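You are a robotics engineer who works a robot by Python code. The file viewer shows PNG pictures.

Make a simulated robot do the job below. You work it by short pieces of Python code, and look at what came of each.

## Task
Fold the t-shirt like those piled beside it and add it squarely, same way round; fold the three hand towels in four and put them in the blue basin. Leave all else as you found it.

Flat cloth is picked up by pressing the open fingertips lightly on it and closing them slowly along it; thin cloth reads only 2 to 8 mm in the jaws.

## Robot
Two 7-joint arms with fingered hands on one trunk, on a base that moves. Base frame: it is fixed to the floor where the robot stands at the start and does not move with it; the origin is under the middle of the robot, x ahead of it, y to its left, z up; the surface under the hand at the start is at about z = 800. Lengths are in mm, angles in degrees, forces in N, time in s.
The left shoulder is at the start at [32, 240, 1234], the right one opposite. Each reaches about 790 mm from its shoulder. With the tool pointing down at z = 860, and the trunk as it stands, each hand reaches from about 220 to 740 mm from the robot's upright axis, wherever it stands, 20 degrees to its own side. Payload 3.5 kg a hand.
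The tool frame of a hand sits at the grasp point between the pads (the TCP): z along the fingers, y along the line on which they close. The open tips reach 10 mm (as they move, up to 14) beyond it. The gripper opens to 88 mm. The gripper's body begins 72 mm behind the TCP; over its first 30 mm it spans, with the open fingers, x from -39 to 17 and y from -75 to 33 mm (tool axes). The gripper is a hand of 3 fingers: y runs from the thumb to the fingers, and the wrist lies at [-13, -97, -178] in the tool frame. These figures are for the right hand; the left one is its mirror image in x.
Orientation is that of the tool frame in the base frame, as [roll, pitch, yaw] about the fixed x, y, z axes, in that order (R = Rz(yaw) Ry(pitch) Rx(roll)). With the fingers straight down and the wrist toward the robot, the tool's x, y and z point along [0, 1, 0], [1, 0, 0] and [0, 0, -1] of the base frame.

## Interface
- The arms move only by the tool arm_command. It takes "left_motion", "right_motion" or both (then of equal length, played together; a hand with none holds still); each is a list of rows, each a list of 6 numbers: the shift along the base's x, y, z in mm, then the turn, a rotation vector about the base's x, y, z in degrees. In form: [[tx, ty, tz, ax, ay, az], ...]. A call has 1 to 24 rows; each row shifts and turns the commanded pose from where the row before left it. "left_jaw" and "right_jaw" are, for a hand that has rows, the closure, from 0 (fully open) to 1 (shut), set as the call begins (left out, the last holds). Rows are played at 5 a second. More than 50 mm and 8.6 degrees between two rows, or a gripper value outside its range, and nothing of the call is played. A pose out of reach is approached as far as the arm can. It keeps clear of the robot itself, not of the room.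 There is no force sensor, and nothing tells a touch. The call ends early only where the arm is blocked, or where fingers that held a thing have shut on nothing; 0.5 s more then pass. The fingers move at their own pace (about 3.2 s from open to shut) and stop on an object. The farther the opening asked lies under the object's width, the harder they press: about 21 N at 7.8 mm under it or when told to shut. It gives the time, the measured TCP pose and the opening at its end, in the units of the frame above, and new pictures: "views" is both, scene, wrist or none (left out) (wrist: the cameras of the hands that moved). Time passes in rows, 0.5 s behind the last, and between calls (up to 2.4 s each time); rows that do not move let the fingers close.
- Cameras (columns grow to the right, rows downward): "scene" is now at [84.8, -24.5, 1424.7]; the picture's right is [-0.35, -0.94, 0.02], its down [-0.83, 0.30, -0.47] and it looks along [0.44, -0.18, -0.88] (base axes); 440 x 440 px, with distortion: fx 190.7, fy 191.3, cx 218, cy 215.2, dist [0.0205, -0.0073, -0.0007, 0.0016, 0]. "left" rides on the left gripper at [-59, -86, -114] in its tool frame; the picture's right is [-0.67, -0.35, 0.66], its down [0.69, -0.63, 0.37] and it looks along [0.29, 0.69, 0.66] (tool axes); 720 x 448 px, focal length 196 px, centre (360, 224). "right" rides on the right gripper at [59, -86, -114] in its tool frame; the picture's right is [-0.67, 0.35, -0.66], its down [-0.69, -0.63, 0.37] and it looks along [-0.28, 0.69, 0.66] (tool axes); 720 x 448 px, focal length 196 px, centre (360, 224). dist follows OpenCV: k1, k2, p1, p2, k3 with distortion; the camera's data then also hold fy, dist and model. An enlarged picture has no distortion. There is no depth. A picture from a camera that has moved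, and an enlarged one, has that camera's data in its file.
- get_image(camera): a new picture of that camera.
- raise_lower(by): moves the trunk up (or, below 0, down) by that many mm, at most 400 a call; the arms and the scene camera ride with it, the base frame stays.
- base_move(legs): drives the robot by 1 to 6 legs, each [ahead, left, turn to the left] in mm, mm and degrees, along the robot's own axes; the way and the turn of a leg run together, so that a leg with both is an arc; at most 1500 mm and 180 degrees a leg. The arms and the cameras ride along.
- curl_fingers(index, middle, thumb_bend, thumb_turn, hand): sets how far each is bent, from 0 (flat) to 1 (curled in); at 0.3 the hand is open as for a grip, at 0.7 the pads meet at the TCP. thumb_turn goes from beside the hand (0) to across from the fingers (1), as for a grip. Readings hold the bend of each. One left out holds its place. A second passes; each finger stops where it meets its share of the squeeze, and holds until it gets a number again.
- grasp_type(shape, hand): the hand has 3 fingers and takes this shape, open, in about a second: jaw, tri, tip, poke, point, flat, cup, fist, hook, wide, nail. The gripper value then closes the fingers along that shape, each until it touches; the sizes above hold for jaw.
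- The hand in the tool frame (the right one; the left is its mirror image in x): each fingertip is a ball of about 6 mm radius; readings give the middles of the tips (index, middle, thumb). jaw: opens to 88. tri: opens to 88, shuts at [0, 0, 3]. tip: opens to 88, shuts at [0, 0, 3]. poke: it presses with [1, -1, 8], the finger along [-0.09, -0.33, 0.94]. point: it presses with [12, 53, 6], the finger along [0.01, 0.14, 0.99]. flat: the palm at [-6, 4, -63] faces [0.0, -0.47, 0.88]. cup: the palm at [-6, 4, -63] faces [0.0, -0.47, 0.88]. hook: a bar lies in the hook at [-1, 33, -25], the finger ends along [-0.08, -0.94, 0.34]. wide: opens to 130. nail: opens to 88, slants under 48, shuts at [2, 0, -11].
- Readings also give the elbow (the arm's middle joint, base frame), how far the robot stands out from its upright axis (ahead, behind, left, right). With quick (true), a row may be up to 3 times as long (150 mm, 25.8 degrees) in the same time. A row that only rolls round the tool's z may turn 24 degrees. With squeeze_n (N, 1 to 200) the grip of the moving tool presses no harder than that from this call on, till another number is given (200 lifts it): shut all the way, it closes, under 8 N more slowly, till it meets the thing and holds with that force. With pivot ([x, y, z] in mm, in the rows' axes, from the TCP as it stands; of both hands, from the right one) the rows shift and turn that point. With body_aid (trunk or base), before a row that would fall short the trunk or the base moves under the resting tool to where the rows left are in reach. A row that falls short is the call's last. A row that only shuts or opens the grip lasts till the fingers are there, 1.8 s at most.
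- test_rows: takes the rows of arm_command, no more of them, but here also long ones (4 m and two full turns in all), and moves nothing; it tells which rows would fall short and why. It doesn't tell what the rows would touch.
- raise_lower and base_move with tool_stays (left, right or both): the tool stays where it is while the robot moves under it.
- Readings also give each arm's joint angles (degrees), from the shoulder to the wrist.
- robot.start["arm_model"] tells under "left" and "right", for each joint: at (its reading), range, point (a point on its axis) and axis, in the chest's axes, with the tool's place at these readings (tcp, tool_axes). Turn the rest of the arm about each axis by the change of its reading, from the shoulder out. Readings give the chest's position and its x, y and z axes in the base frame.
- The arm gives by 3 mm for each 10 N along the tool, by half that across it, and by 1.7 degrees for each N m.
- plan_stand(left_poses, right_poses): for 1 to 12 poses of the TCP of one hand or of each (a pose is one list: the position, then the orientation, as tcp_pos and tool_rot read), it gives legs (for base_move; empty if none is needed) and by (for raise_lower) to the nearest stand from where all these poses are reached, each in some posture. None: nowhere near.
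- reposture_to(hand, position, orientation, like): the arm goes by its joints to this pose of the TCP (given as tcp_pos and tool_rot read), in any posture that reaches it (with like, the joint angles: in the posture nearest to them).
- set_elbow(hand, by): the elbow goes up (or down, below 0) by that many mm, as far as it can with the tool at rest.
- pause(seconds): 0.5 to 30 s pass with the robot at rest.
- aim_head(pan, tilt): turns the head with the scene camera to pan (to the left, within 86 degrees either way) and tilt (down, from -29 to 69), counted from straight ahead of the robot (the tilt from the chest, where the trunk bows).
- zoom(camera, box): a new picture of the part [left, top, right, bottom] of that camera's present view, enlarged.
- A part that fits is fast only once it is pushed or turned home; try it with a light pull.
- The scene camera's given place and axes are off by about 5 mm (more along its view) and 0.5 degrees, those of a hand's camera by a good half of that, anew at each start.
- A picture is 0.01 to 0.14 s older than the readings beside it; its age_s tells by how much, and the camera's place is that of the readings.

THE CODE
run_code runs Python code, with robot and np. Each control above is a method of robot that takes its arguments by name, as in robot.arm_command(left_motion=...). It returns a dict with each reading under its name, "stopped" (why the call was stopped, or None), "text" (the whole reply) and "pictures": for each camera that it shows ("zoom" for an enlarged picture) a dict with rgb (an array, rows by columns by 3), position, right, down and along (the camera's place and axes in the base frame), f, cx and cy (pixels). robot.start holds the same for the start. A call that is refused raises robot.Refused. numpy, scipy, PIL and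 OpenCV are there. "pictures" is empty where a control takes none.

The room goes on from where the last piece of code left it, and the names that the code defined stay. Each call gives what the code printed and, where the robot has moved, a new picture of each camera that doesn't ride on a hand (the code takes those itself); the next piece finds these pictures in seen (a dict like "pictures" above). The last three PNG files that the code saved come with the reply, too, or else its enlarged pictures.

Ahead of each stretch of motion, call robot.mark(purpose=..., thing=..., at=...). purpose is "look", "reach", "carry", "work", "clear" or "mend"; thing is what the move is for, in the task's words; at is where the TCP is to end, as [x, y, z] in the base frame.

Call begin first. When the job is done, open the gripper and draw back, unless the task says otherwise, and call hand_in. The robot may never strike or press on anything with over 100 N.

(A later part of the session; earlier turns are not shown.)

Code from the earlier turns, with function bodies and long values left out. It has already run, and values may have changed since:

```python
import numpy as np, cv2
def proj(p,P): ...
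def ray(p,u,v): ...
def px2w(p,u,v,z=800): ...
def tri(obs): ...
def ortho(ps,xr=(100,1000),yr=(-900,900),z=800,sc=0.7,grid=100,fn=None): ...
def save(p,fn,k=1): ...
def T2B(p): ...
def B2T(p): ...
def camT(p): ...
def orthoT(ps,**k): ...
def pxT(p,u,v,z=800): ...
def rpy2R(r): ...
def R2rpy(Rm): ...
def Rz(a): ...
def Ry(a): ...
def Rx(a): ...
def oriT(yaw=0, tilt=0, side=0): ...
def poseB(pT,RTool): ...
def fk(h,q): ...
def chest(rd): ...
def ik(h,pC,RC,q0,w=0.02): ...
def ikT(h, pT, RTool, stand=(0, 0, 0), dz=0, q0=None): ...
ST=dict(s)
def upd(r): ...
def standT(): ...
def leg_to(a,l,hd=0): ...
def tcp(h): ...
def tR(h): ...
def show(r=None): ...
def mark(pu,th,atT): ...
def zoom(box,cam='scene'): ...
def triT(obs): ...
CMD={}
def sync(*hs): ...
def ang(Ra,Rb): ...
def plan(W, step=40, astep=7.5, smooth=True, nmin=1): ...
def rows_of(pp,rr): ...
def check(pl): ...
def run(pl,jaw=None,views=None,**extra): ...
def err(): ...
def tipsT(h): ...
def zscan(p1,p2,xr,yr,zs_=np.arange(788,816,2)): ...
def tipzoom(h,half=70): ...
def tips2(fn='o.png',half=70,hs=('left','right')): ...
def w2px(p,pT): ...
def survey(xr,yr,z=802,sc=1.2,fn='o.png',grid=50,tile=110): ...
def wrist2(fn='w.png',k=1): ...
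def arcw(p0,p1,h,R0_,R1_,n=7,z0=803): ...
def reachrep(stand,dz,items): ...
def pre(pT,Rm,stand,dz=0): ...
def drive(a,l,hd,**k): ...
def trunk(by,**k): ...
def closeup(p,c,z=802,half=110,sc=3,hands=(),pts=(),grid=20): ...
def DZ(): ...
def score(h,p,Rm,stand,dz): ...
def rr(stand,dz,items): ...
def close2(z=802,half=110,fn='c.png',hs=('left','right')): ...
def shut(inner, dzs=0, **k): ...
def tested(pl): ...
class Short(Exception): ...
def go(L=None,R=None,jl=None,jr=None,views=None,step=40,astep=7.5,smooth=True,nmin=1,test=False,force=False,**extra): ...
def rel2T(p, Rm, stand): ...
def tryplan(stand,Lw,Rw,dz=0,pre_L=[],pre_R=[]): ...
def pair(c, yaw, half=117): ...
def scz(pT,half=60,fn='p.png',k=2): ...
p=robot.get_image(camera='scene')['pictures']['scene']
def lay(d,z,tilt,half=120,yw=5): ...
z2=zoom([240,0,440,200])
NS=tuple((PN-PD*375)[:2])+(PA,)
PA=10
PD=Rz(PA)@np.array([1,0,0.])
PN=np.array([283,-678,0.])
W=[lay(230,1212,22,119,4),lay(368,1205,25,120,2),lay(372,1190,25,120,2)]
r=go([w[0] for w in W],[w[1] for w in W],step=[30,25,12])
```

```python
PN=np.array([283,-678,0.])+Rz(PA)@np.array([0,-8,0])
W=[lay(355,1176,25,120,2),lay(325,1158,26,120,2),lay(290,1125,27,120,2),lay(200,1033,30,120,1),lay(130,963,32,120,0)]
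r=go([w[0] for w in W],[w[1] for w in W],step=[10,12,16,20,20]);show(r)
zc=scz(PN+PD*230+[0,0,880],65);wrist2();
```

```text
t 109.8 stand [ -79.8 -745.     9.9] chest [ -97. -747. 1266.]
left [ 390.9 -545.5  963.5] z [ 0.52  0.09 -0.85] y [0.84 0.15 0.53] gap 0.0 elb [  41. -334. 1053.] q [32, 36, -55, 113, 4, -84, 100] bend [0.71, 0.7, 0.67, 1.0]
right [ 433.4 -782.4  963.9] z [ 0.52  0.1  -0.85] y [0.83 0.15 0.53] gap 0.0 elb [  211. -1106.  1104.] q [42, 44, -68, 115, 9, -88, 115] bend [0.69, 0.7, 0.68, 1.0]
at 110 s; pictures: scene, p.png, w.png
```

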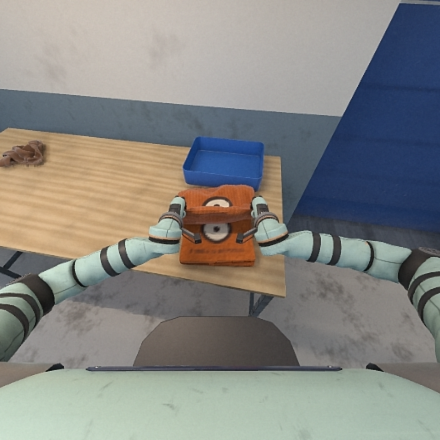

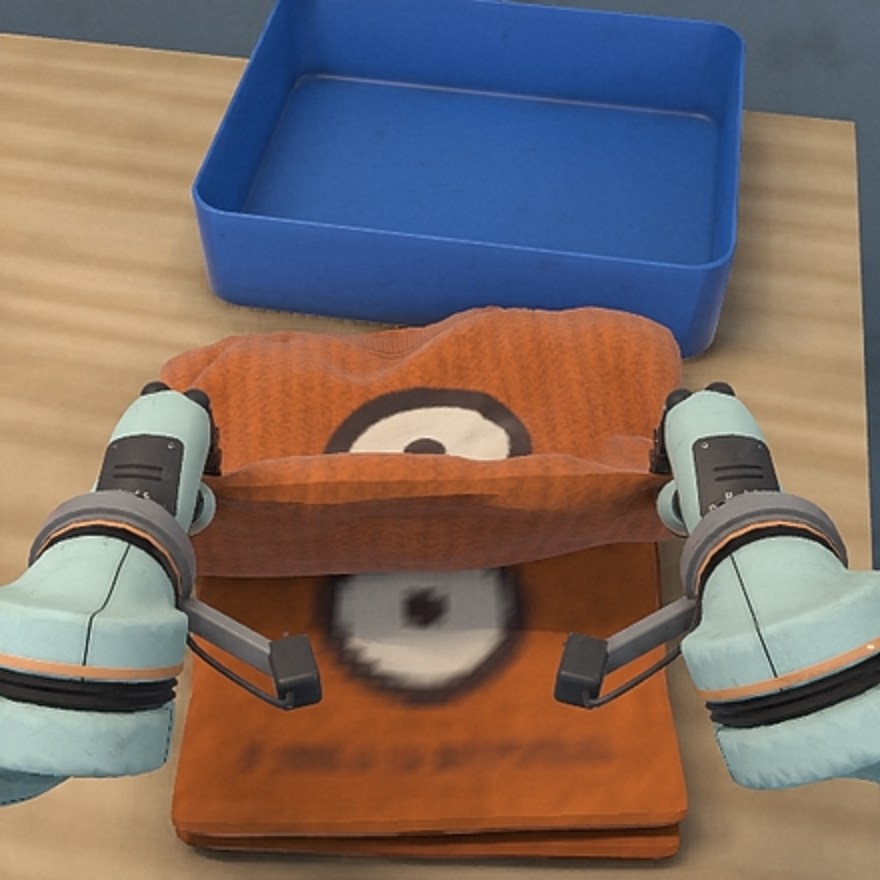

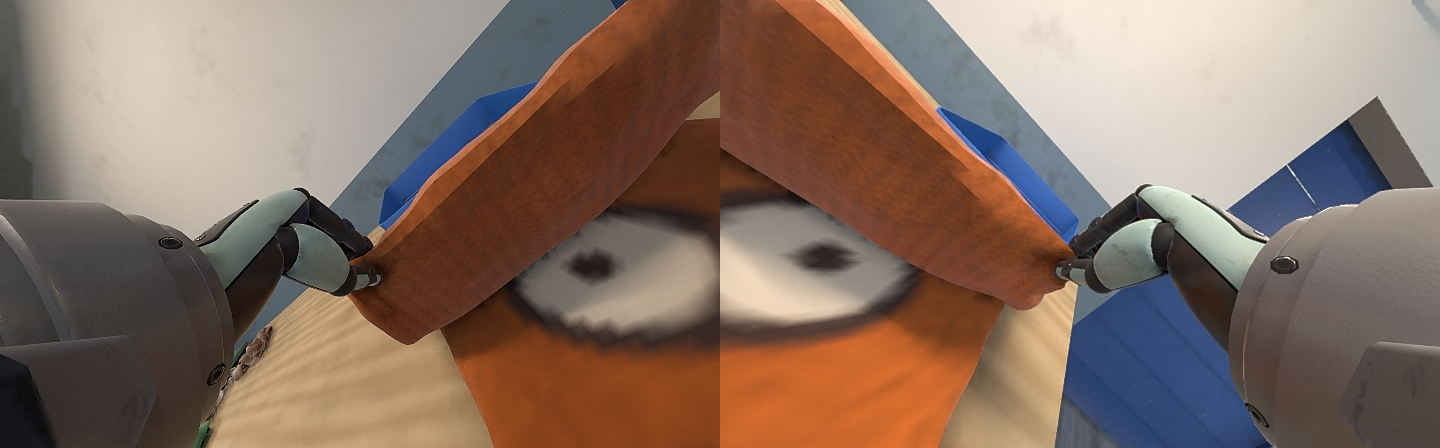

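```python
def pileview(z=850,fn='o.png',sc=1.8,xr=(-60,460),yr=(-230,230)):
    p=robot.get_image(camera='scene')['pictures']['scene'];u,v=w2px(p,PN0+PD*200+[0,0,z])
    zz=[p,zoom([u-70,v-70,u+70,v+70]),zoom([u-45,v-50,u+45,v+40])]
    Rp=Rz(PA);qs=[]
    for q in zz:
        q=camT(q);q['position']=Rp.T@(q['position']-PN0)
        for k in('right','down','along'): q[k]=Rp.T@q[k]
        qs.append(q)
    ortho(qs,xr=xr,yr=yr,z=z,sc=sc,grid=50,fn=fn);return zz
PN0=np.array([287.5,-675,0.])
zz=pileview(850);zc=scz(PN+PD*330+[0,0,850],40)
```

```text
at 110 s; pictures: o.png, p.png
```

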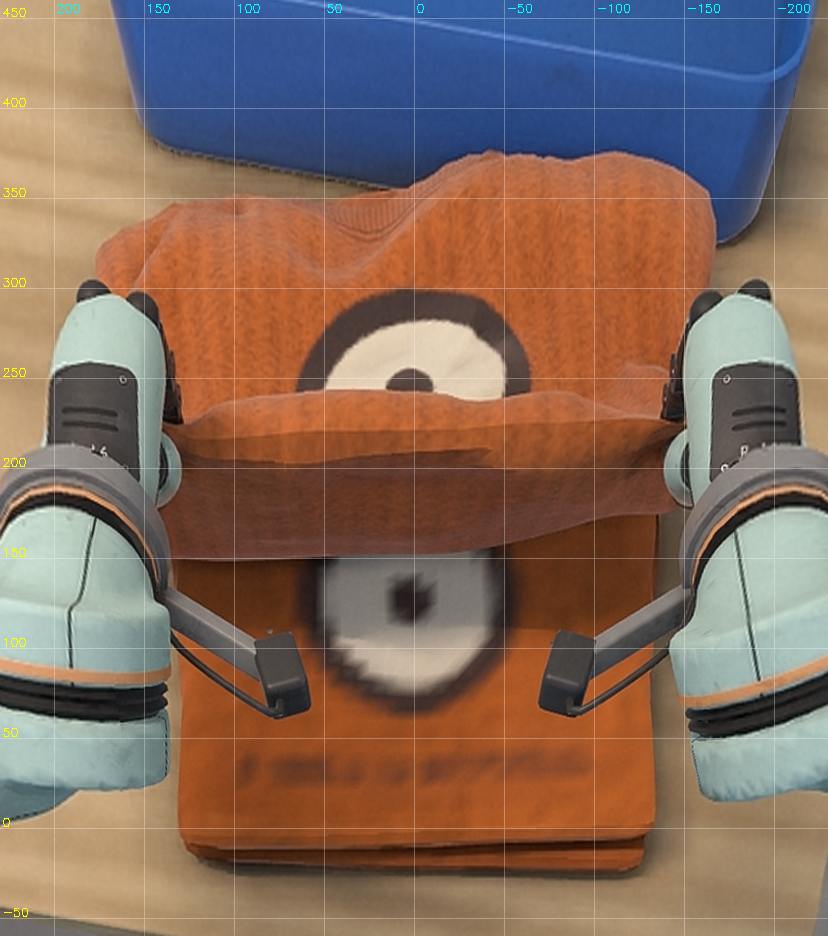

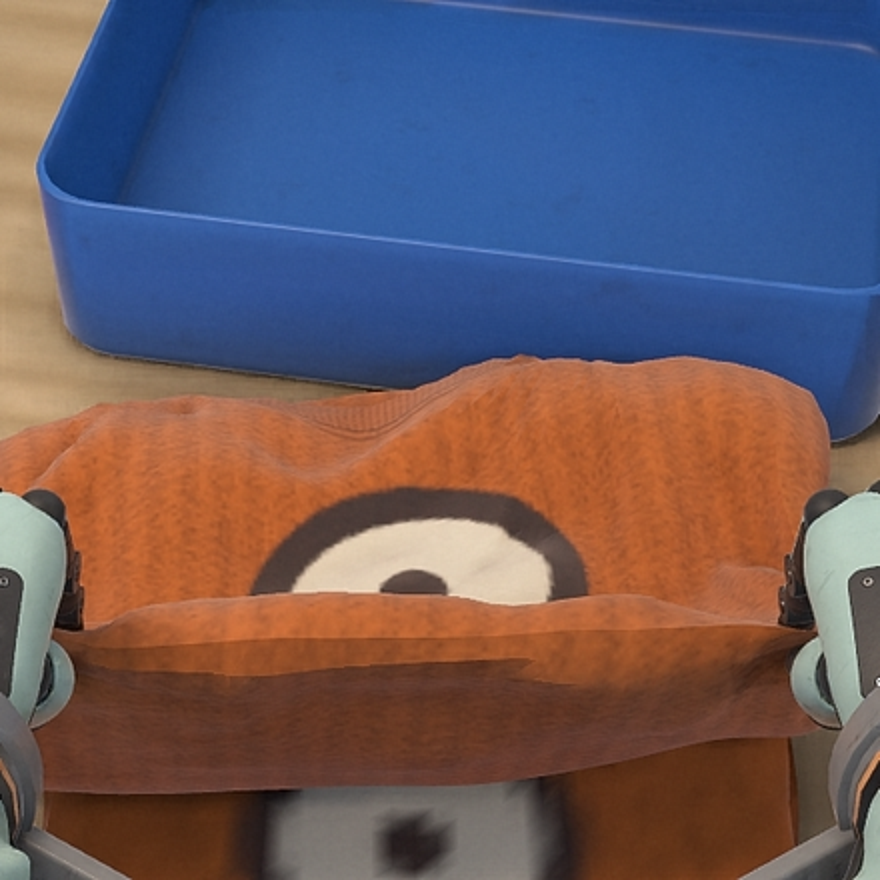

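```python
W=[lay(75,915,35,120,0),lay(35,875,38,120,0),lay(18,858,40,120,0)]
r=go([w[0] for w in W],[w[1] for w in W],step=[18,15,10]);show(r);err()
zz=pileview(855);wrist2();
```

```text
t 113.3 stand [ -79.9 -745.     9.9] chest [ -98. -747. 1267.]
left [ 280.1 -565.1  858.9] z [ 0.63  0.11 -0.77] y [0.76 0.13 0.64] gap 0.0 elb [ -52. -348. 1009.] q [14, 34, -69, 108, -34, -82, 120] bend [0.71, 0.7, 0.67, 1.0]
right [ 324.1 -801.9  858.1] z [ 0.63  0.11 -0.76] y [0.75 0.13 0.64] gap 0.0 elb [  130. -1114.  1037.] q [24, 39, -80, 109, -24, -93, 132] bend [0.69, 0.7, 0.68, 1.0]
left meas-cmd [-1.2 -0.5  0.9] ang 0.1 gap 0.0 tips [[-5.2, 2.1, 3.6], [9.1, 3.9, 4.7], [4.1, -12.1, 3.5]]
right meas-cmd [ 1.2 -0.9  0.1] ang 0.2 gap 0.0 tips [[6.2, 2.3, 4.6], [-8.3, 3.2, 4.6], [3.0, -10.1, 2.9]]
at 114 s; pictures: scene, o.png, w.png
```

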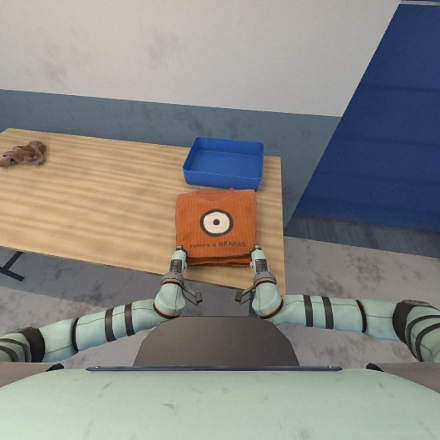

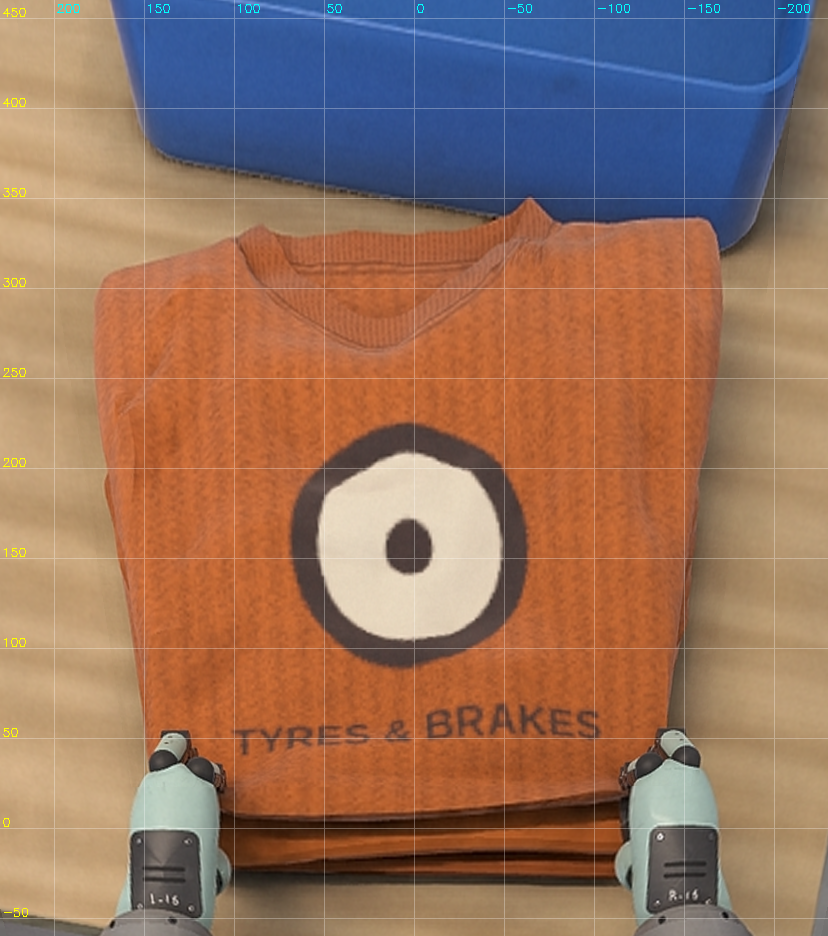

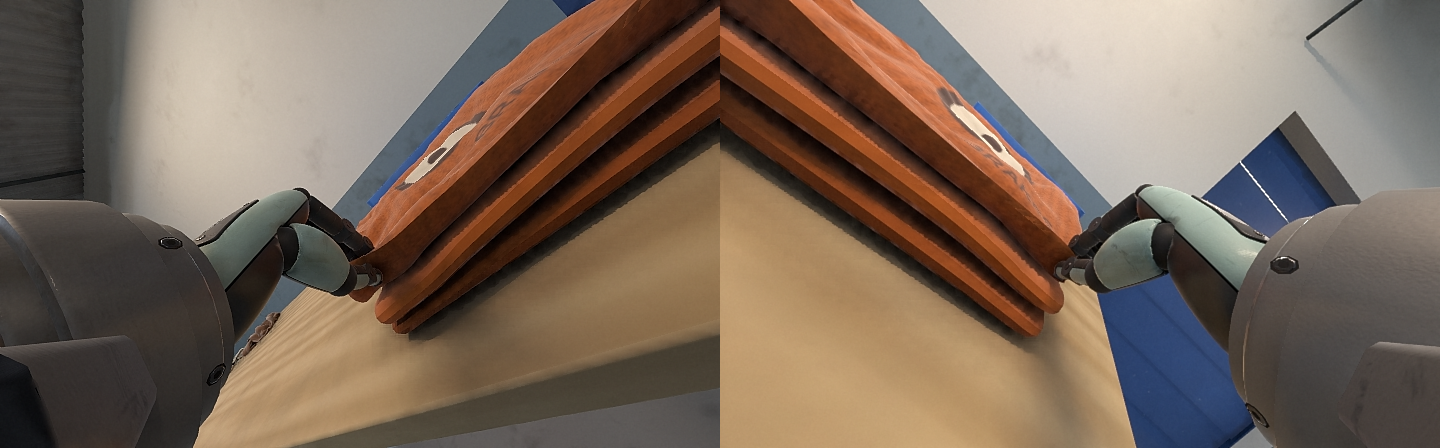

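```python
def PF(pT): return Rz(-PA)@(np.array(pT)-PN0)
zl=zoom([340,10,660,250],'left');zr=zoom([60,10,380,250],'right');save(zl,'l.png',1.5);save(zr,'r.png',1.5)
zc=scz(PN+PD*170+[0,0,850],52)
```

```text
at 117 s; pictures: l.png, r.png, p.png
```

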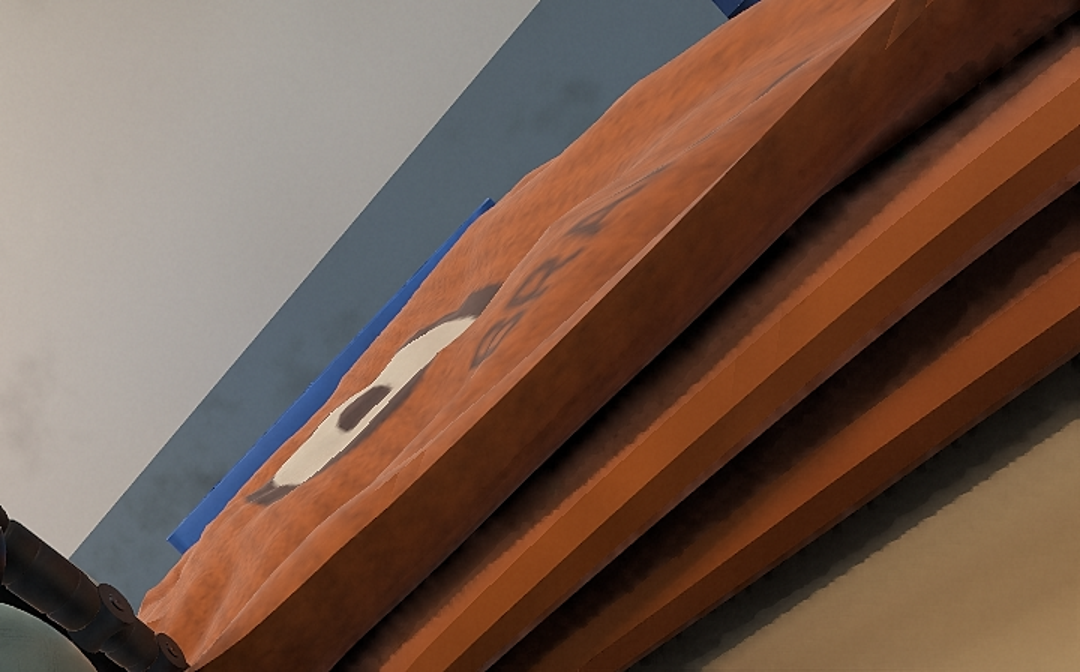

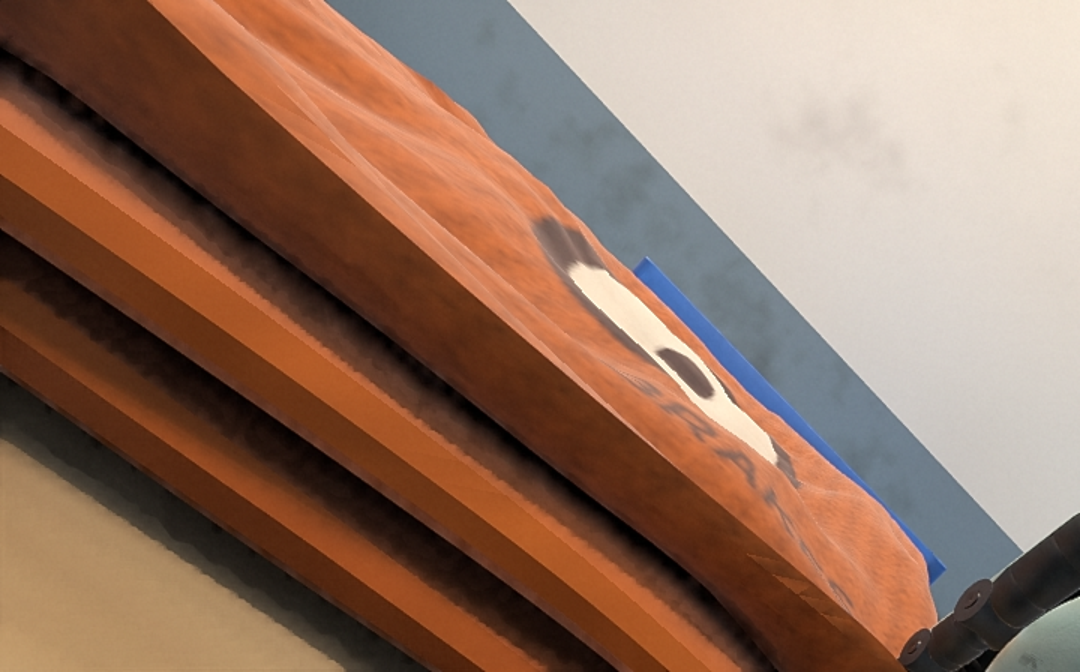

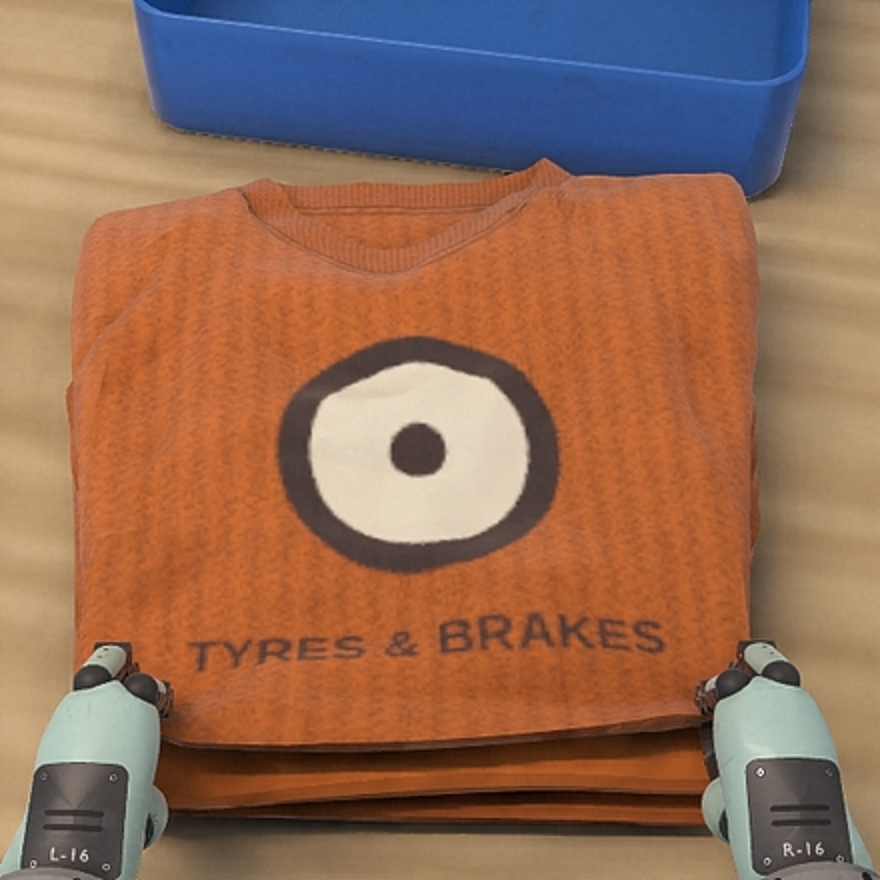

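```python
X,e=triT([(zl,364/1.5,408/1.5),(zr,685/1.5,372/1.5),(zc,418/2,449/2)]);print('dot',PF(X).round(),e)
X,e=triT([(zl,280/1.5,478/1.5),(zr,580/1.5,268/1.5),(zc,310/2,450/2)]);print('ring L',PF(X).round(),e)
X,e=triT([(zl,470/1.5,320/1.5),(zr,772/1.5,455/1.5),(zc,528/2,452/2)]);print('ring R',PF(X).round(),e)
for z in (850,865,880):
    print(z,[PF(pxT(zc,u/2,v/2,z))[:2].round() for u,v in [(72,295),(759,255),(76,620),(751,620),(262,178),(545,158)]])
```

```text
dot [148.  -1. 866.] [array([-4. ,  1.5]), array([-2.5, -0.4]), array([3.7, 0.3])]
ring L [144.  48. 869.] [array([-3.7,  5.7]), array([ 4.3, -0.1]), array([3.7, 1.2])]
ring R [146. -51. 864.] [array([-10.7,  -0.4]), array([-4.3,  3.8]), array([3.9, 1.9])]
850 [array([256., 179.]), array([ 284., -173.]), array([ 68., 151.]), array([  68., -143.]), array([340.,  88.]), array([355., -65.])]
865 [array([243., 175.]), array([ 270., -169.]), array([ 59., 148.]), array([  60., -140.]), array([325.,  86.]), array([340., -64.])]
880 [array([230., 170.]), array([ 256., -165.]), array([ 51., 144.]), array([  51., -136.]), array([309.,  84.]), array([324., -62.])]
at 117 s; pictures: none, as the robot has not moved
```

```python
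def hp(c,face,yaw,tilt,half=120):
    a,b=pair(c,face,half);return (a,oriT(yaw,tilt)),(b,oriT(yaw,tilt))
up=[lay(60,910,35),lay(160,1060,28),lay(150,1215,20)]
preL=[w[0] for w in up];preR=[w[1] for w in up]
for st in [(-20,-560,55),(-20,-620,55),(-20,-620,65),(-20,-680,65),(-20,-700,70)]:
    W=[hp([400,-385,1200],90,80,15),hp([400,-370,1150],90,80,12),hp([400,-300,1075],90,80,5),hp([400,-230,1005],90,80,0)]
    tryplan(st,[w[0] for w in W],[w[1] for w in W],0,preL,preR)
```

```text
(-20, -560, 55) 0 30 left hand would fall short: row 16, 17, 18, 19, 20, 21, 22 (row 16: the arm would meet the robot's body; short by 10.0 mm and 1.0 degrees; another posture of the arm reaches the last pose; with body_aid the robot looks for a place from which the rows are in reach)

(-20, -620, 55) 0 28 left hand would fall short: row 17, 18, 19 (row 17: the arm would meet the robot's body; short by 5.0 mm and 1.0 degrees; another posture of the arm reaches the last pose; with body_aid the robot looks for a place from which the rows are in reach)

(-20, -620, 65) 0 30 left hand would fall short: row 17, 18, 19 (row 17: the arm would meet the robot's body; short by 10.0 mm and 0.0 degrees; another posture of the arm reaches the last pose; with body_aid the robot looks for a place from which the rows are in reach)

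(-20, -680, 65) 0 29 OK
(-20, -700, 70) 0 30 OK
at 120 s; pictures: scene
```

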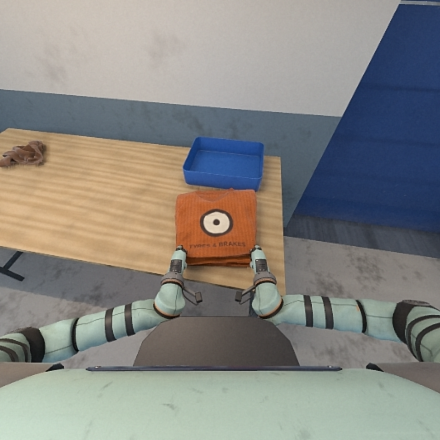

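```python
mark('mend','t-shirt',[400,-60,830])
up=[lay(50,905,35),lay(150,1030,29),lay(215,1140,24),lay(170,1222,20)]
r=go([w[0] for w in up],[w[1] for w in up],step=[18,25,25,25]);err()
def arcpath(c,leg,n=20):
    out=[];p=np.array(c,float)
    for i in range(n):
        h=p[2]+leg[2]/n/2;d=Rz(h)@np.array([leg[0],leg[1],0])/n;p=p+[d[0],d[1],leg[2]/n];out.append(p.copy())
    return np.array(out)
def leg_from(c,a,l,hd):
    d=Rz(-c[2])@np.array([a-c[0],l-c[1],0]);th=np.radians(hd-c[2])
    if abs(th)<1e-3: return [float(d[0]),float(d[1]),float(np.degrees(th))]
    V=np.array([[np.sin(th),-(1-np.cos(th))],[1-np.cos(th),np.sin(th)]])/th
    v=np.linalg.solve(V,d[:2]);return [float(v[0]),float(v[1]),float(np.degrees(th))]
LEGS=[(255,-885),(255,850)]
def clearance(path):
    cl=[];col=[]
    for p in path:
        for g in LEGS:
            q=np.abs((Rz(-p[2])@np.array([g[0]-p[0],g[1]-p[1],0]))[:2])-245
            cl.append(np.linalg.norm(np.maximum(q,0))+min(q.max(),0)-22)
        C=np.array([[172,90,0],[130,150,0],[172,-90,0],[130,-150,0],[-200,150,0],[-200,-150,0]])@Rz(p[2]).T
        col.append(213-(C[:,0].max()+p[0]))
    return round(min(cl)),round(min(col))
def route(*goals):
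    c=standT();legs=[];path=[]
    for g in goals:
        lg=leg_from(c,*g);legs.append(lg);path+=list(arcpath(c,lg));c=np.array(g,float)
    return legs,clearance(path)
print(route((-30,-680,65)));print(route((-100,-690,42),(-30,-680,65)));print(route((-45,-665,65)))
zc=scz(PN+PD*170+[0,0,1000],90)
```

```text
left meas-cmd [ 0.  -0.3  0.7] ang 0.3 gap 0.0 tips [[-5.0, 0.6, 2.8], [9.1, 3.9, 4.7], [4.1, -12.1, 3.5]]
right meas-cmd [ 0.7 -1.5  0.2] ang 0.1 gap 0.0 tips [[6.2, 2.3, 4.6], [-8.3, 3.2, 4.6], [3.0, -10.1, 2.9]]
([[82.27387356941654, 22.11513614853999, 55.099999999999994]], (-14, 49))
([[6.070984583386477, 59.03197839816477, 32.099999999999994], [50.011277453511816, -50.661221270663, 23.0]], (4, 52))
([[79.37626905887865, 43.97718525567025, 55.099999999999994]], (-9, 61))
at 125 s; pictures: scene, p.png
```

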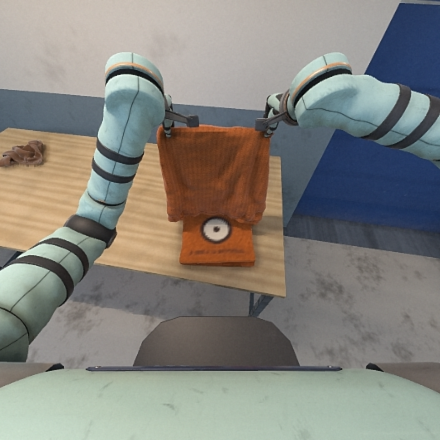

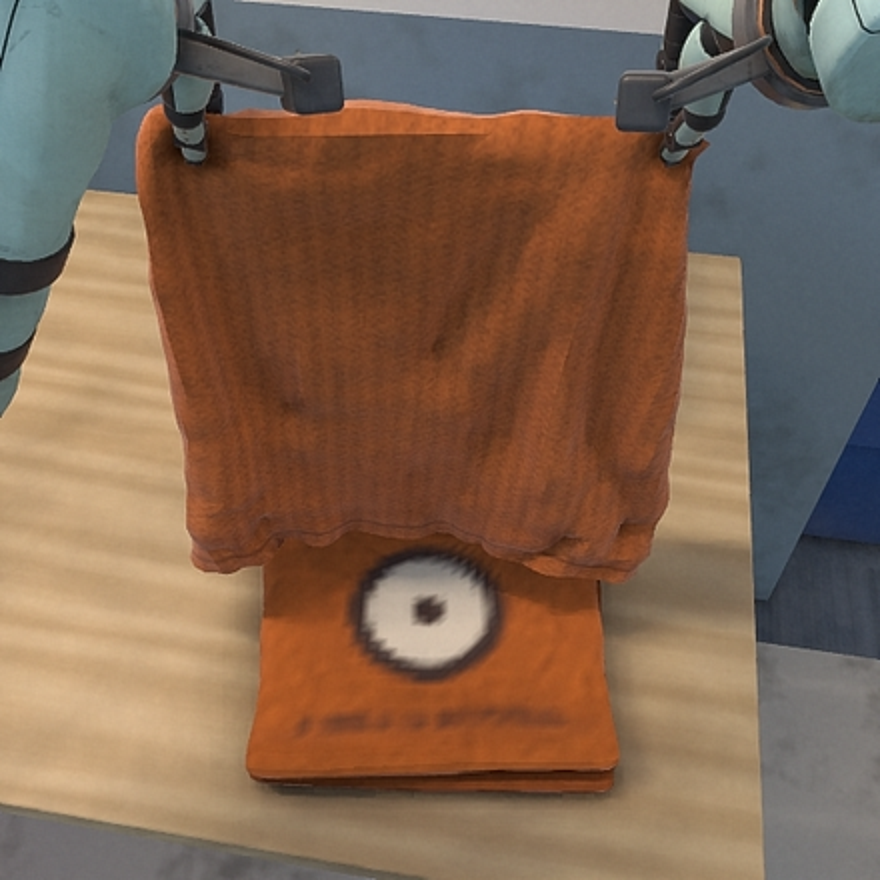

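```python
print(route((-125,-670,40),(-35,-665,65)))
st=(-35,-665,65)
W=[hp([400,-378,1210],90,80,15),hp([400,-372,1160],90,80,12),hp([400,-330,1115],90,80,8),hp([400,-220,1005],90,80,0),hp([400,-170,955],90,80,0)]
tryplan(st,[w[0] for w in W],[w[1] for w in W]);
tryplan(st,[w[0] for w in W[:4]],[w[1] for w in W[:4]]);
```

```text
([[-9.363510913411751, 88.0468660637051, 30.099999999999998], [59.22398732386504, -68.90328638293933, 25.0]], (13, 57))
(-35, -665, 65) 0 25 OK
(-35, -665, 65) 0 23 OK
at 127 s; pictures: scene
```

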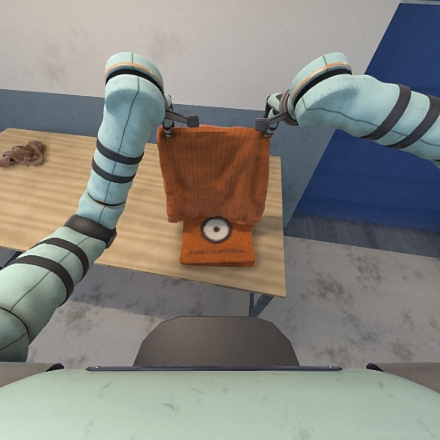

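```python
legs,_=route((-125,-670,40),(-35,-665,65))
r=upd(robot.base_move(legs=legs));sync();show(r)
W=[hp([400,-372,1210],90,80,15)]
r=go([w[0] for w in W],[w[1] for w in W],step=28)
zc=scz([400,-372,1000],90);wrist2();
```

```text
t 130.8 stand [ -35.  -661.3   64.6] chest [ -42. -678. 1266.]
left [  93.7 -127.6 1222. ] z [ 0.12  0.32 -0.94] y [0.33 0.88 0.34] gap 0.0 elb [-144. -278. 1126.] q [58, 16, -16, 112, 58, -141, 89] bend [0.71, 0.7, 0.67, 1.0]
right [ 311.2 -231.1 1221.6] z [ 0.12  0.32 -0.94] y [0.33 0.88 0.34] gap 0.0 elb [ 462. -585. 1299.] q [80, 58, -56, 115, 73, -95, 98] bend [0.69, 0.71, 0.69, 1.0]
at 135 s; pictures: scene, p.png, w.png
```

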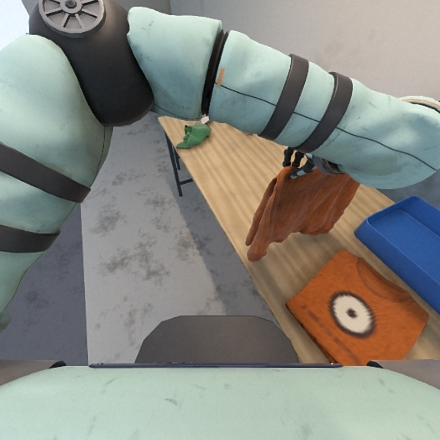

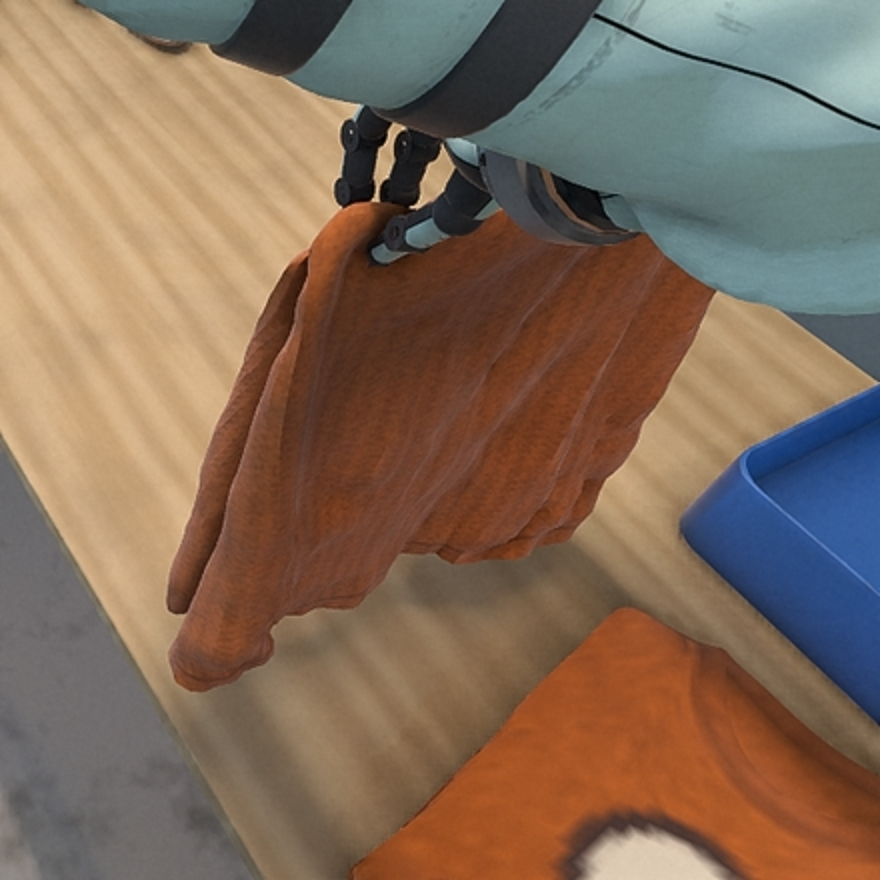

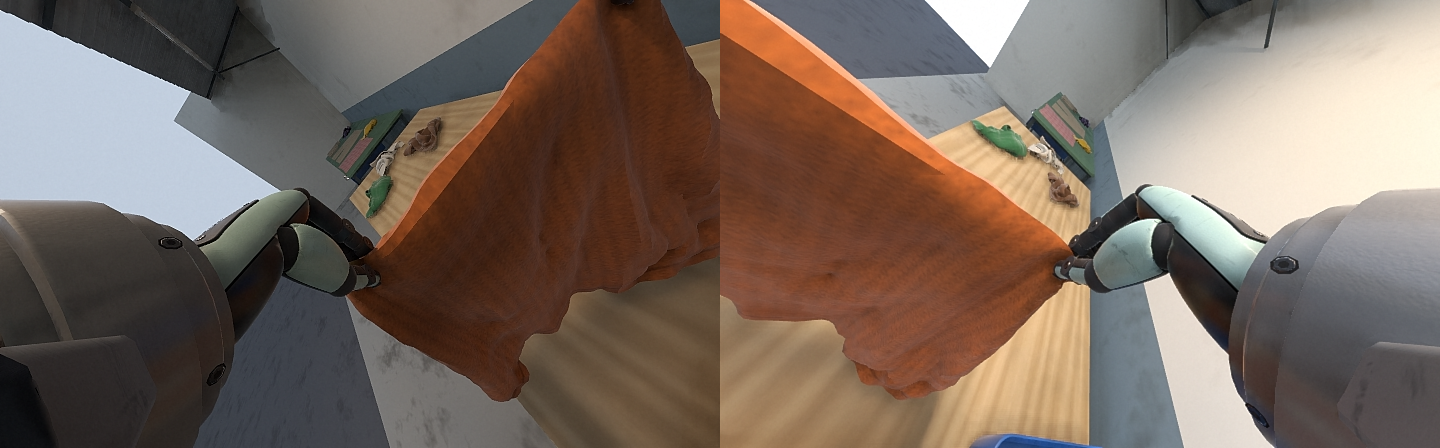

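```python
W=[hp([410,-395,1165],90,80,12),hp([410,-365,1130],90,80,10),hp([410,-305,1080],90,80,6),hp([410,-200,975],90,80,0)]
r=go([w[0] for w in W],[w[1] for w in W],step=[20,14,18,20]);show(r)
W=[hp([410,-120,895],90,80,-10),hp([410,-65,840],90,80,-20),hp([410,-45,818],90,80,-25)]
for st in [(-25,-330,55),(-25,-400,55),(-25,-400,60)]:
    tryplan(st,[CMD['left']]+[w[0] for w in W],[CMD['right']]+[w[1] for w in W]);
zc=scz([400,-300,880],70)
```

```text
t 142.4 stand [ -35.  -661.3   64.6] chest [ -42. -679. 1266.]
left [ 290.1 -200.1  975.1] z [-0.  0. -1.] y [0.17 0.99 0.  ] gap 0.0 elb [ -18. -317. 1225.] q [87, 1, -85, 51, 76, -88, 118] bend [0.71, 0.7, 0.67, 1.0]
right [ 529.9 -199.5  974.1] z [-0.  0. -1.] y [ 0.17  0.98 -0.  ] gap 0.0 elb [ 440. -570. 1195.] q [63, 46, -56, 51, 91, -54, 12] bend [0.7, 0.71, 0.68, 1.0]
(-25, -330, 55) 0 22 left hand would fall short: row 8, 9, 10, 11 (row 8: the arm would meet the robot's body; short by 13.0 mm and 1.0 degrees; another posture of the arm reaches the last pose; with body_aid the robot looks for a place from which the rows are in reach)

(-25, -400, 55) 0 18 right hand would fall short: row 18 (row 18: the arm is stretched; short by 24.0 mm and 4.0 degrees; the last pose is in reach with the trunk moved by -150.0 mm; with body_aid the robot looks for a place from which the rows are in reach)

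(-25, -400, 60) 0 19 right hand would fall short: row 19 (row 19: the arm is stretched; short by 9.0 mm and 2.0 degrees; the last pose is in reach with the trunk moved by -100.0 mm; with body_aid the robot looks for a place from which the rows are in reach)
at 143 s; pictures: scene, p.png
```

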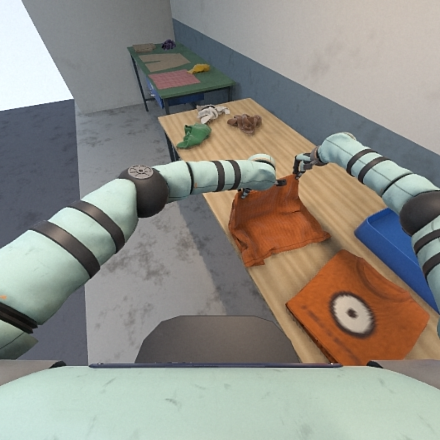

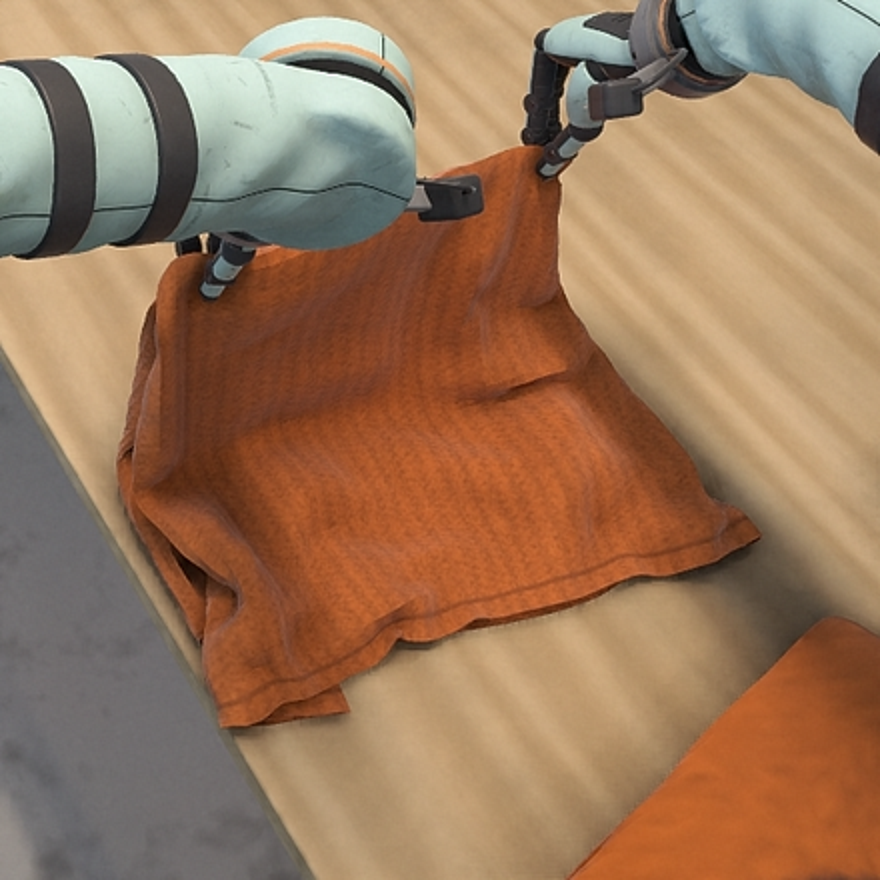

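```python
W=[hp([412,-120,895],90,80,-8),hp([415,-62,838],90,80,-14),hp([415,-42,818],90,80,-16)]
st=(-25,-385,60)
pl=plan({'left':[pre(*w,st) for w in [CMD['left']]+[w[0] for w in W]],'right':[pre(*w,st) for w in [CMD['right']]+[w[1] for w in W]]},45,8);ok,t=tested(pl);print(t)
if ok:
    r=drive(*st,tool_stays='both');show(r)
    r=go([w[0] for w in W],[w[1] for w in W],step=[22,18,10]);err()
    ps=survey((150,700),(-480,100),sc=1.4,z=812)
```

```text
left hand would fall short: row 10 (row 10: the arm would meet the robot's body; short by 3.0 mm and 0.0 degrees; another posture of the arm reaches the last pose; with body_aid the robot looks for a place from which the rows are in reach)
left fingertips at the last pose, as now bent (base frame): [[138.0, -369.0, 815.0], [126.0, -360.0, 813.0], [123.0, -375.0, 818.0]]
right fingertips at the last pose, as now bent (base frame): [[359.0, -431.0, 813.0], [371.0, -438.0, 813.0], [355.0, -443.0, 818.0]]
at 143 s; pictures: scene
```

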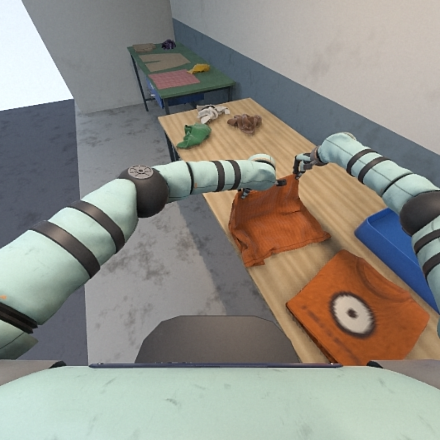

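```python
st=(-25,-420,60)
pl=plan({'left':[pre(*w,st) for w in [CMD['left']]+[w[0] for w in W]],'right':[pre(*w,st) for w in [CMD['right']]+[w[1] for w in W]]},45,8);ok,t=tested(pl);print(t)
if ok:
    r=drive(*st,tool_stays='both');show(r)
    r=go([w[0] for w in W],[w[1] for w in W],step=[22,18,10]);err()
    ps=survey((150,700),(-480,100),sc=1.4,z=812)
```

```text
right hand would fall short: row 18 (row 18: the arm is stretched; short by 8.0 mm and 1.0 degrees; the last pose is in reach with the trunk moved by -100.0 mm; with body_aid the robot looks for a place from which the rows are in reach)
left fingertips at the last pose, as now bent (base frame): [[147.0, -335.0, 815.0], [136.0, -327.0, 813.0], [133.0, -342.0, 818.0]]
right fingertips at the last pose, as now bent (base frame): [[368.0, -397.0, 813.0], [380.0, -404.0, 813.0], [365.0, -409.0, 817.0]]
at 143 s; pictures: scene
```

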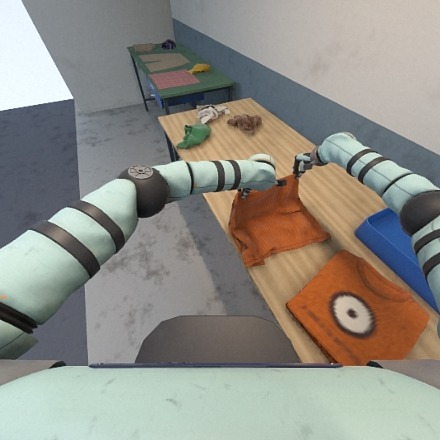

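```python
W=[hp([412,-120,895],90,80,-4),hp([413,-62,838],90,80,-7),hp([413,-42,818],90,80,-8)]
st=(-22,-412,61)
pl=plan({'left':[pre(*w,st) for w in [CMD['left']]+[w[0] for w in W]],'right':[pre(*w,st) for w in [CMD['right']]+[w[1] for w in W]]},45,8);ok,t=tested(pl);print(t[:200])
if ok:
    r=drive(*st,tool_stays='both');show(r)
    r=go([w[0] for w in W],[w[1] for w in W],step=[22,18,10]);err()
    ps=survey((150,700),(-480,100),sc=1.4,z=812)
```

```text
every row is in reach
left fingertips at the last pose, as now bent (base frame): [[145.0, -348.0, 815.0], [134.0, -339.0, 813.0], [130.0, -355.0, 817.0]]
right fingertips at the last pose, as now ben
t 148.5 stand [ -25.6 -416.2   60.6] chest [ -31. -432. 1266.]
left [ 289.5 -203.7  975.3] z [-0. -0. -1.] y [ 0.18  0.98 -0.  ] gap 0.0 elb [  51. -117. 1240.] q [93, -9, -91, 81, 97, -118, 170] bend [0.71, 0.7, 0.67, 1.0]
right [ 529.4 -204.8  974.3] z [ 0.  0. -1.] y [0.18 0.98 0.  ] gap 0.0 elb [ 495. -569. 1257.] q [36, 87, -54, 107, 81, -39, 29] bend [0.7, 0.71, 0.68, 1.0]
left meas-cmd [-1.   0.2  1.5] ang 0.4 gap 0.0 tips [[-5.0, 0.6, 2.8], [9.9, 4.2, 4.5], [4.3, -11.8, 3.3]]
right meas-cmd [-1.4  0.3  1.9] ang 0.3 gap 0.0 tips [[6.2, 2.3, 4.6], [-8.2, 1.7, 4.0], [3.7, -9.6, 2.6]]
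at 152 s; pictures: scene, o.png
```

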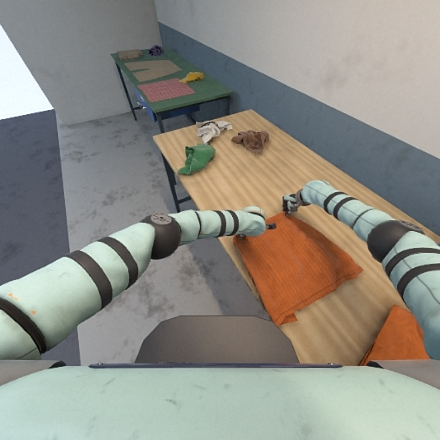

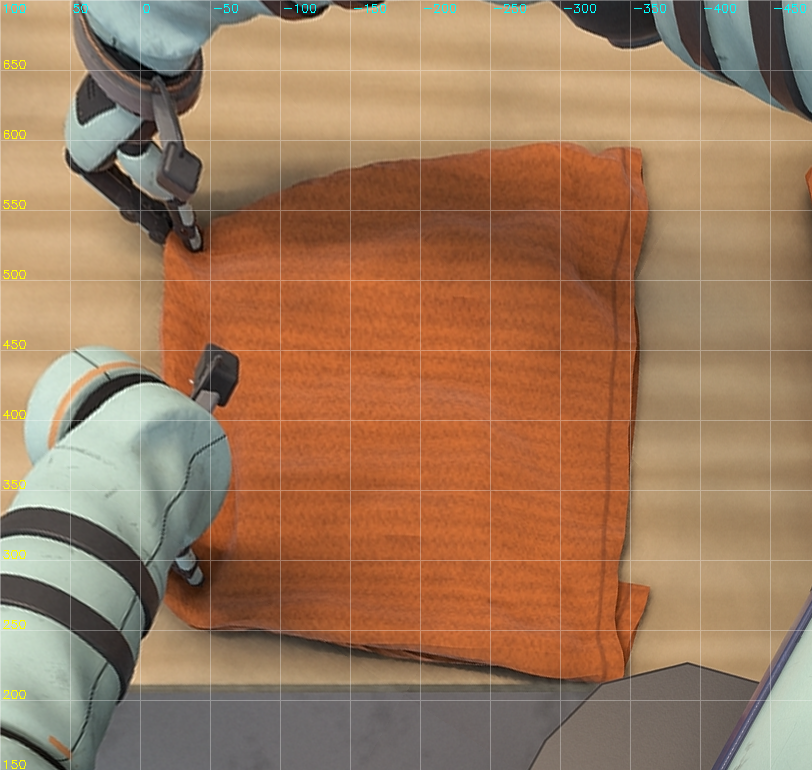

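```python
mark('mend','t-shirt',[413,-20,900])
W=[hp([413,-35,822],90,80,-8)]
r=go([w[0] for w in W],[w[1] for w in W],jl=0.45,jr=0.45,nmin=6)
Lw=[([293,-12,835],oriT(80,-3)),([280,-40,910],oriT(70,5))];Rw=[([533,-12,835],oriT(80,-3)),([535,-60,915],oriT(70,5))]
r=go(Lw,Rw,step=[15,30]);show(r)
ps=survey((150,700),(-480,100),sc=1.4,z=812)
```

```text
t 156.1 stand [ -25.6 -416.2   60.6] chest [ -32. -431. 1266.]
left [278.7 -38.3 909.9] z [ 0.03  0.08 -1.  ] y [0.34 0.94 0.09] gap 48.1 elb [ -21.  -47. 1190.] q [79, 8, -94, 77, 64, -94, 138] bend [0.48, 0.48, 0.48, 1.0]
right [534.  -58.3 915. ] z [ 0.03  0.08 -1.  ] y [0.34 0.94 0.09] gap 50.7 elb [ 480. -442. 1169.] q [48, 58, -59, 80, 62, -42, 45] bend [0.48, 0.47, 0.45, 1.0]
at 156 s; pictures: scene, o.png
```

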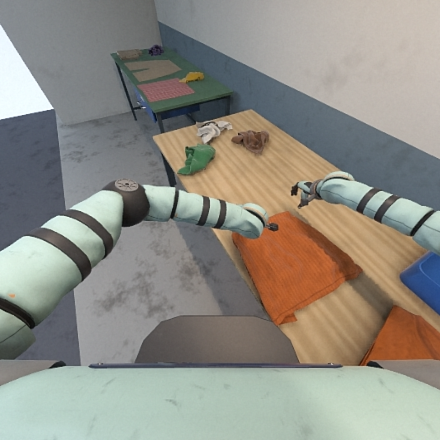

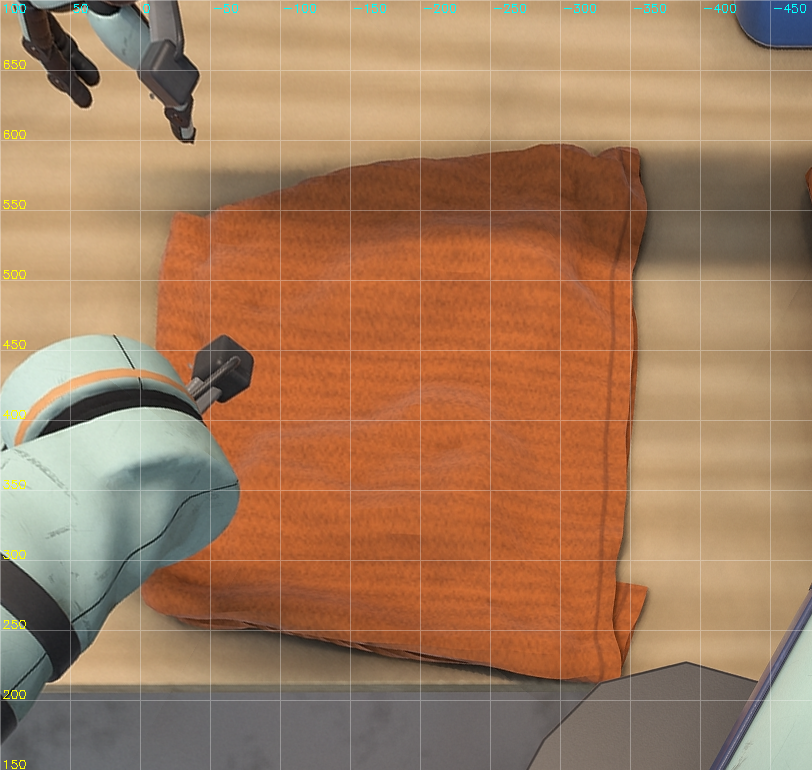

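```python
for st,dz in [((-15,-560,32),0),((-15,-560,32),-50),((-15,-600,40),0),((-15,-600,40),-50)]:
    Lw=[([250,-330,870],oriT(0)),([238,-332,812],oriT(0)),([245,-270,890],oriT(0)),([250,-200,950],oriT(0))]
    Rw=[([570,-345,870],oriT(20)),([572,-345,812],oriT(20)),([570,-280,890],oriT(20)),([570,-210,950],oriT(20))]
    print(route(st)[1],end=' ');tryplan(st,Lw,Rw,dz);
```

```text
(152, 26) (-15, -560, 32) 0 14 right hand would fall short: row 13, 14 (row 13: the arm is stretched; short by 5.0 mm and 0.0 degrees; the last pose is in reach with the trunk moved by -150.0 mm; with body_aid the robot looks for a place from which the rows are in reach)

(152, 26) (-15, -560, 32) -50 14 right hand would fall short: row 14 (row 14: the arm is stretched; short by 13.0 mm and 0.0 degrees; the last pose is in reach with the trunk moved by -150.0 mm; with body_aid the robot looks for a place from which the rows are in reach)

(125, 26) (-15, -600, 40) 0 14 right hand would fall short: row 14 (row 14: the arm is stretched; short by 38.0 mm and 0.0 degrees; the last pose is in reach with the trunk moved by -150.0 mm; with body_aid the robot looks for a place from which the rows are in reach)

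(125, 26) (-15, -600, 40) -50 14 right hand would fall short: row 14 (row 14: the arm is stretched; short by 14.0 mm and 0.0 degrees; the last pose is in reach with the trunk moved by -150.0 mm; with body_aid the robot looks for a place from which the rows are in reach)
at 156 s; pictures: scene
```

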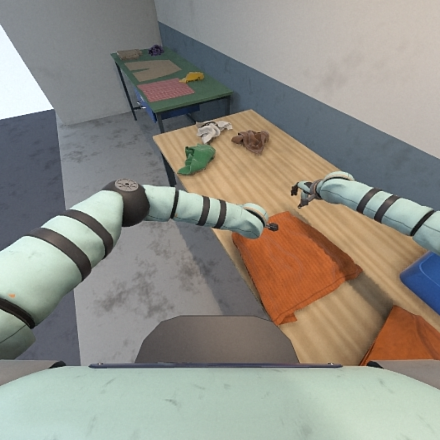

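```python
st=(-15,-515,32)
Lw=[([250,-330,870],oriT(0)),([238,-332,812],oriT(0)),([245,-270,890],oriT(0)),([250,-220,950],oriT(0))]
Rw=[([570,-345,870],oriT(20)),([572,-345,812],oriT(20)),([570,-280,890],oriT(20)),([570,-230,950],oriT(20))]
tryplan(st,Lw,Rw,0)
mark('mend','t-shirt',[240,-335,812])
r=drive(*st)
r=go([([245,-345,880],oriT(0))],[([570,-360,880],oriT(15))],step=48,astep=8.3);show(r)
G=close2(z=808);wrist2();
```

```text
(-15, -515, 32) 0 12 OK
t 159.7 stand [ -13.2 -516.1   32.3] chest [ -29. -524. 1267.]
left [ 245.1 -342.9  879.3] z [-0. -0. -1.] y [ 1. -0. -0.] gap 48.1 elb [ 101.  -85. 1200.] q [75, 31, -110, 122, 36, -78, 125] bend [0.48, 0.48, 0.48, 1.0]
right [ 569.6 -357.7  880.6] z [ 0. -0. -1.] y [ 0.97  0.26 -0.  ] gap 50.7 elb [ 396. -666. 1108.] q [50, 32, -56, 76, 46, -81, 95] bend [0.48, 0.47, 0.45, 1.0]
at 160 s; pictures: scene, c.png, w.png
```

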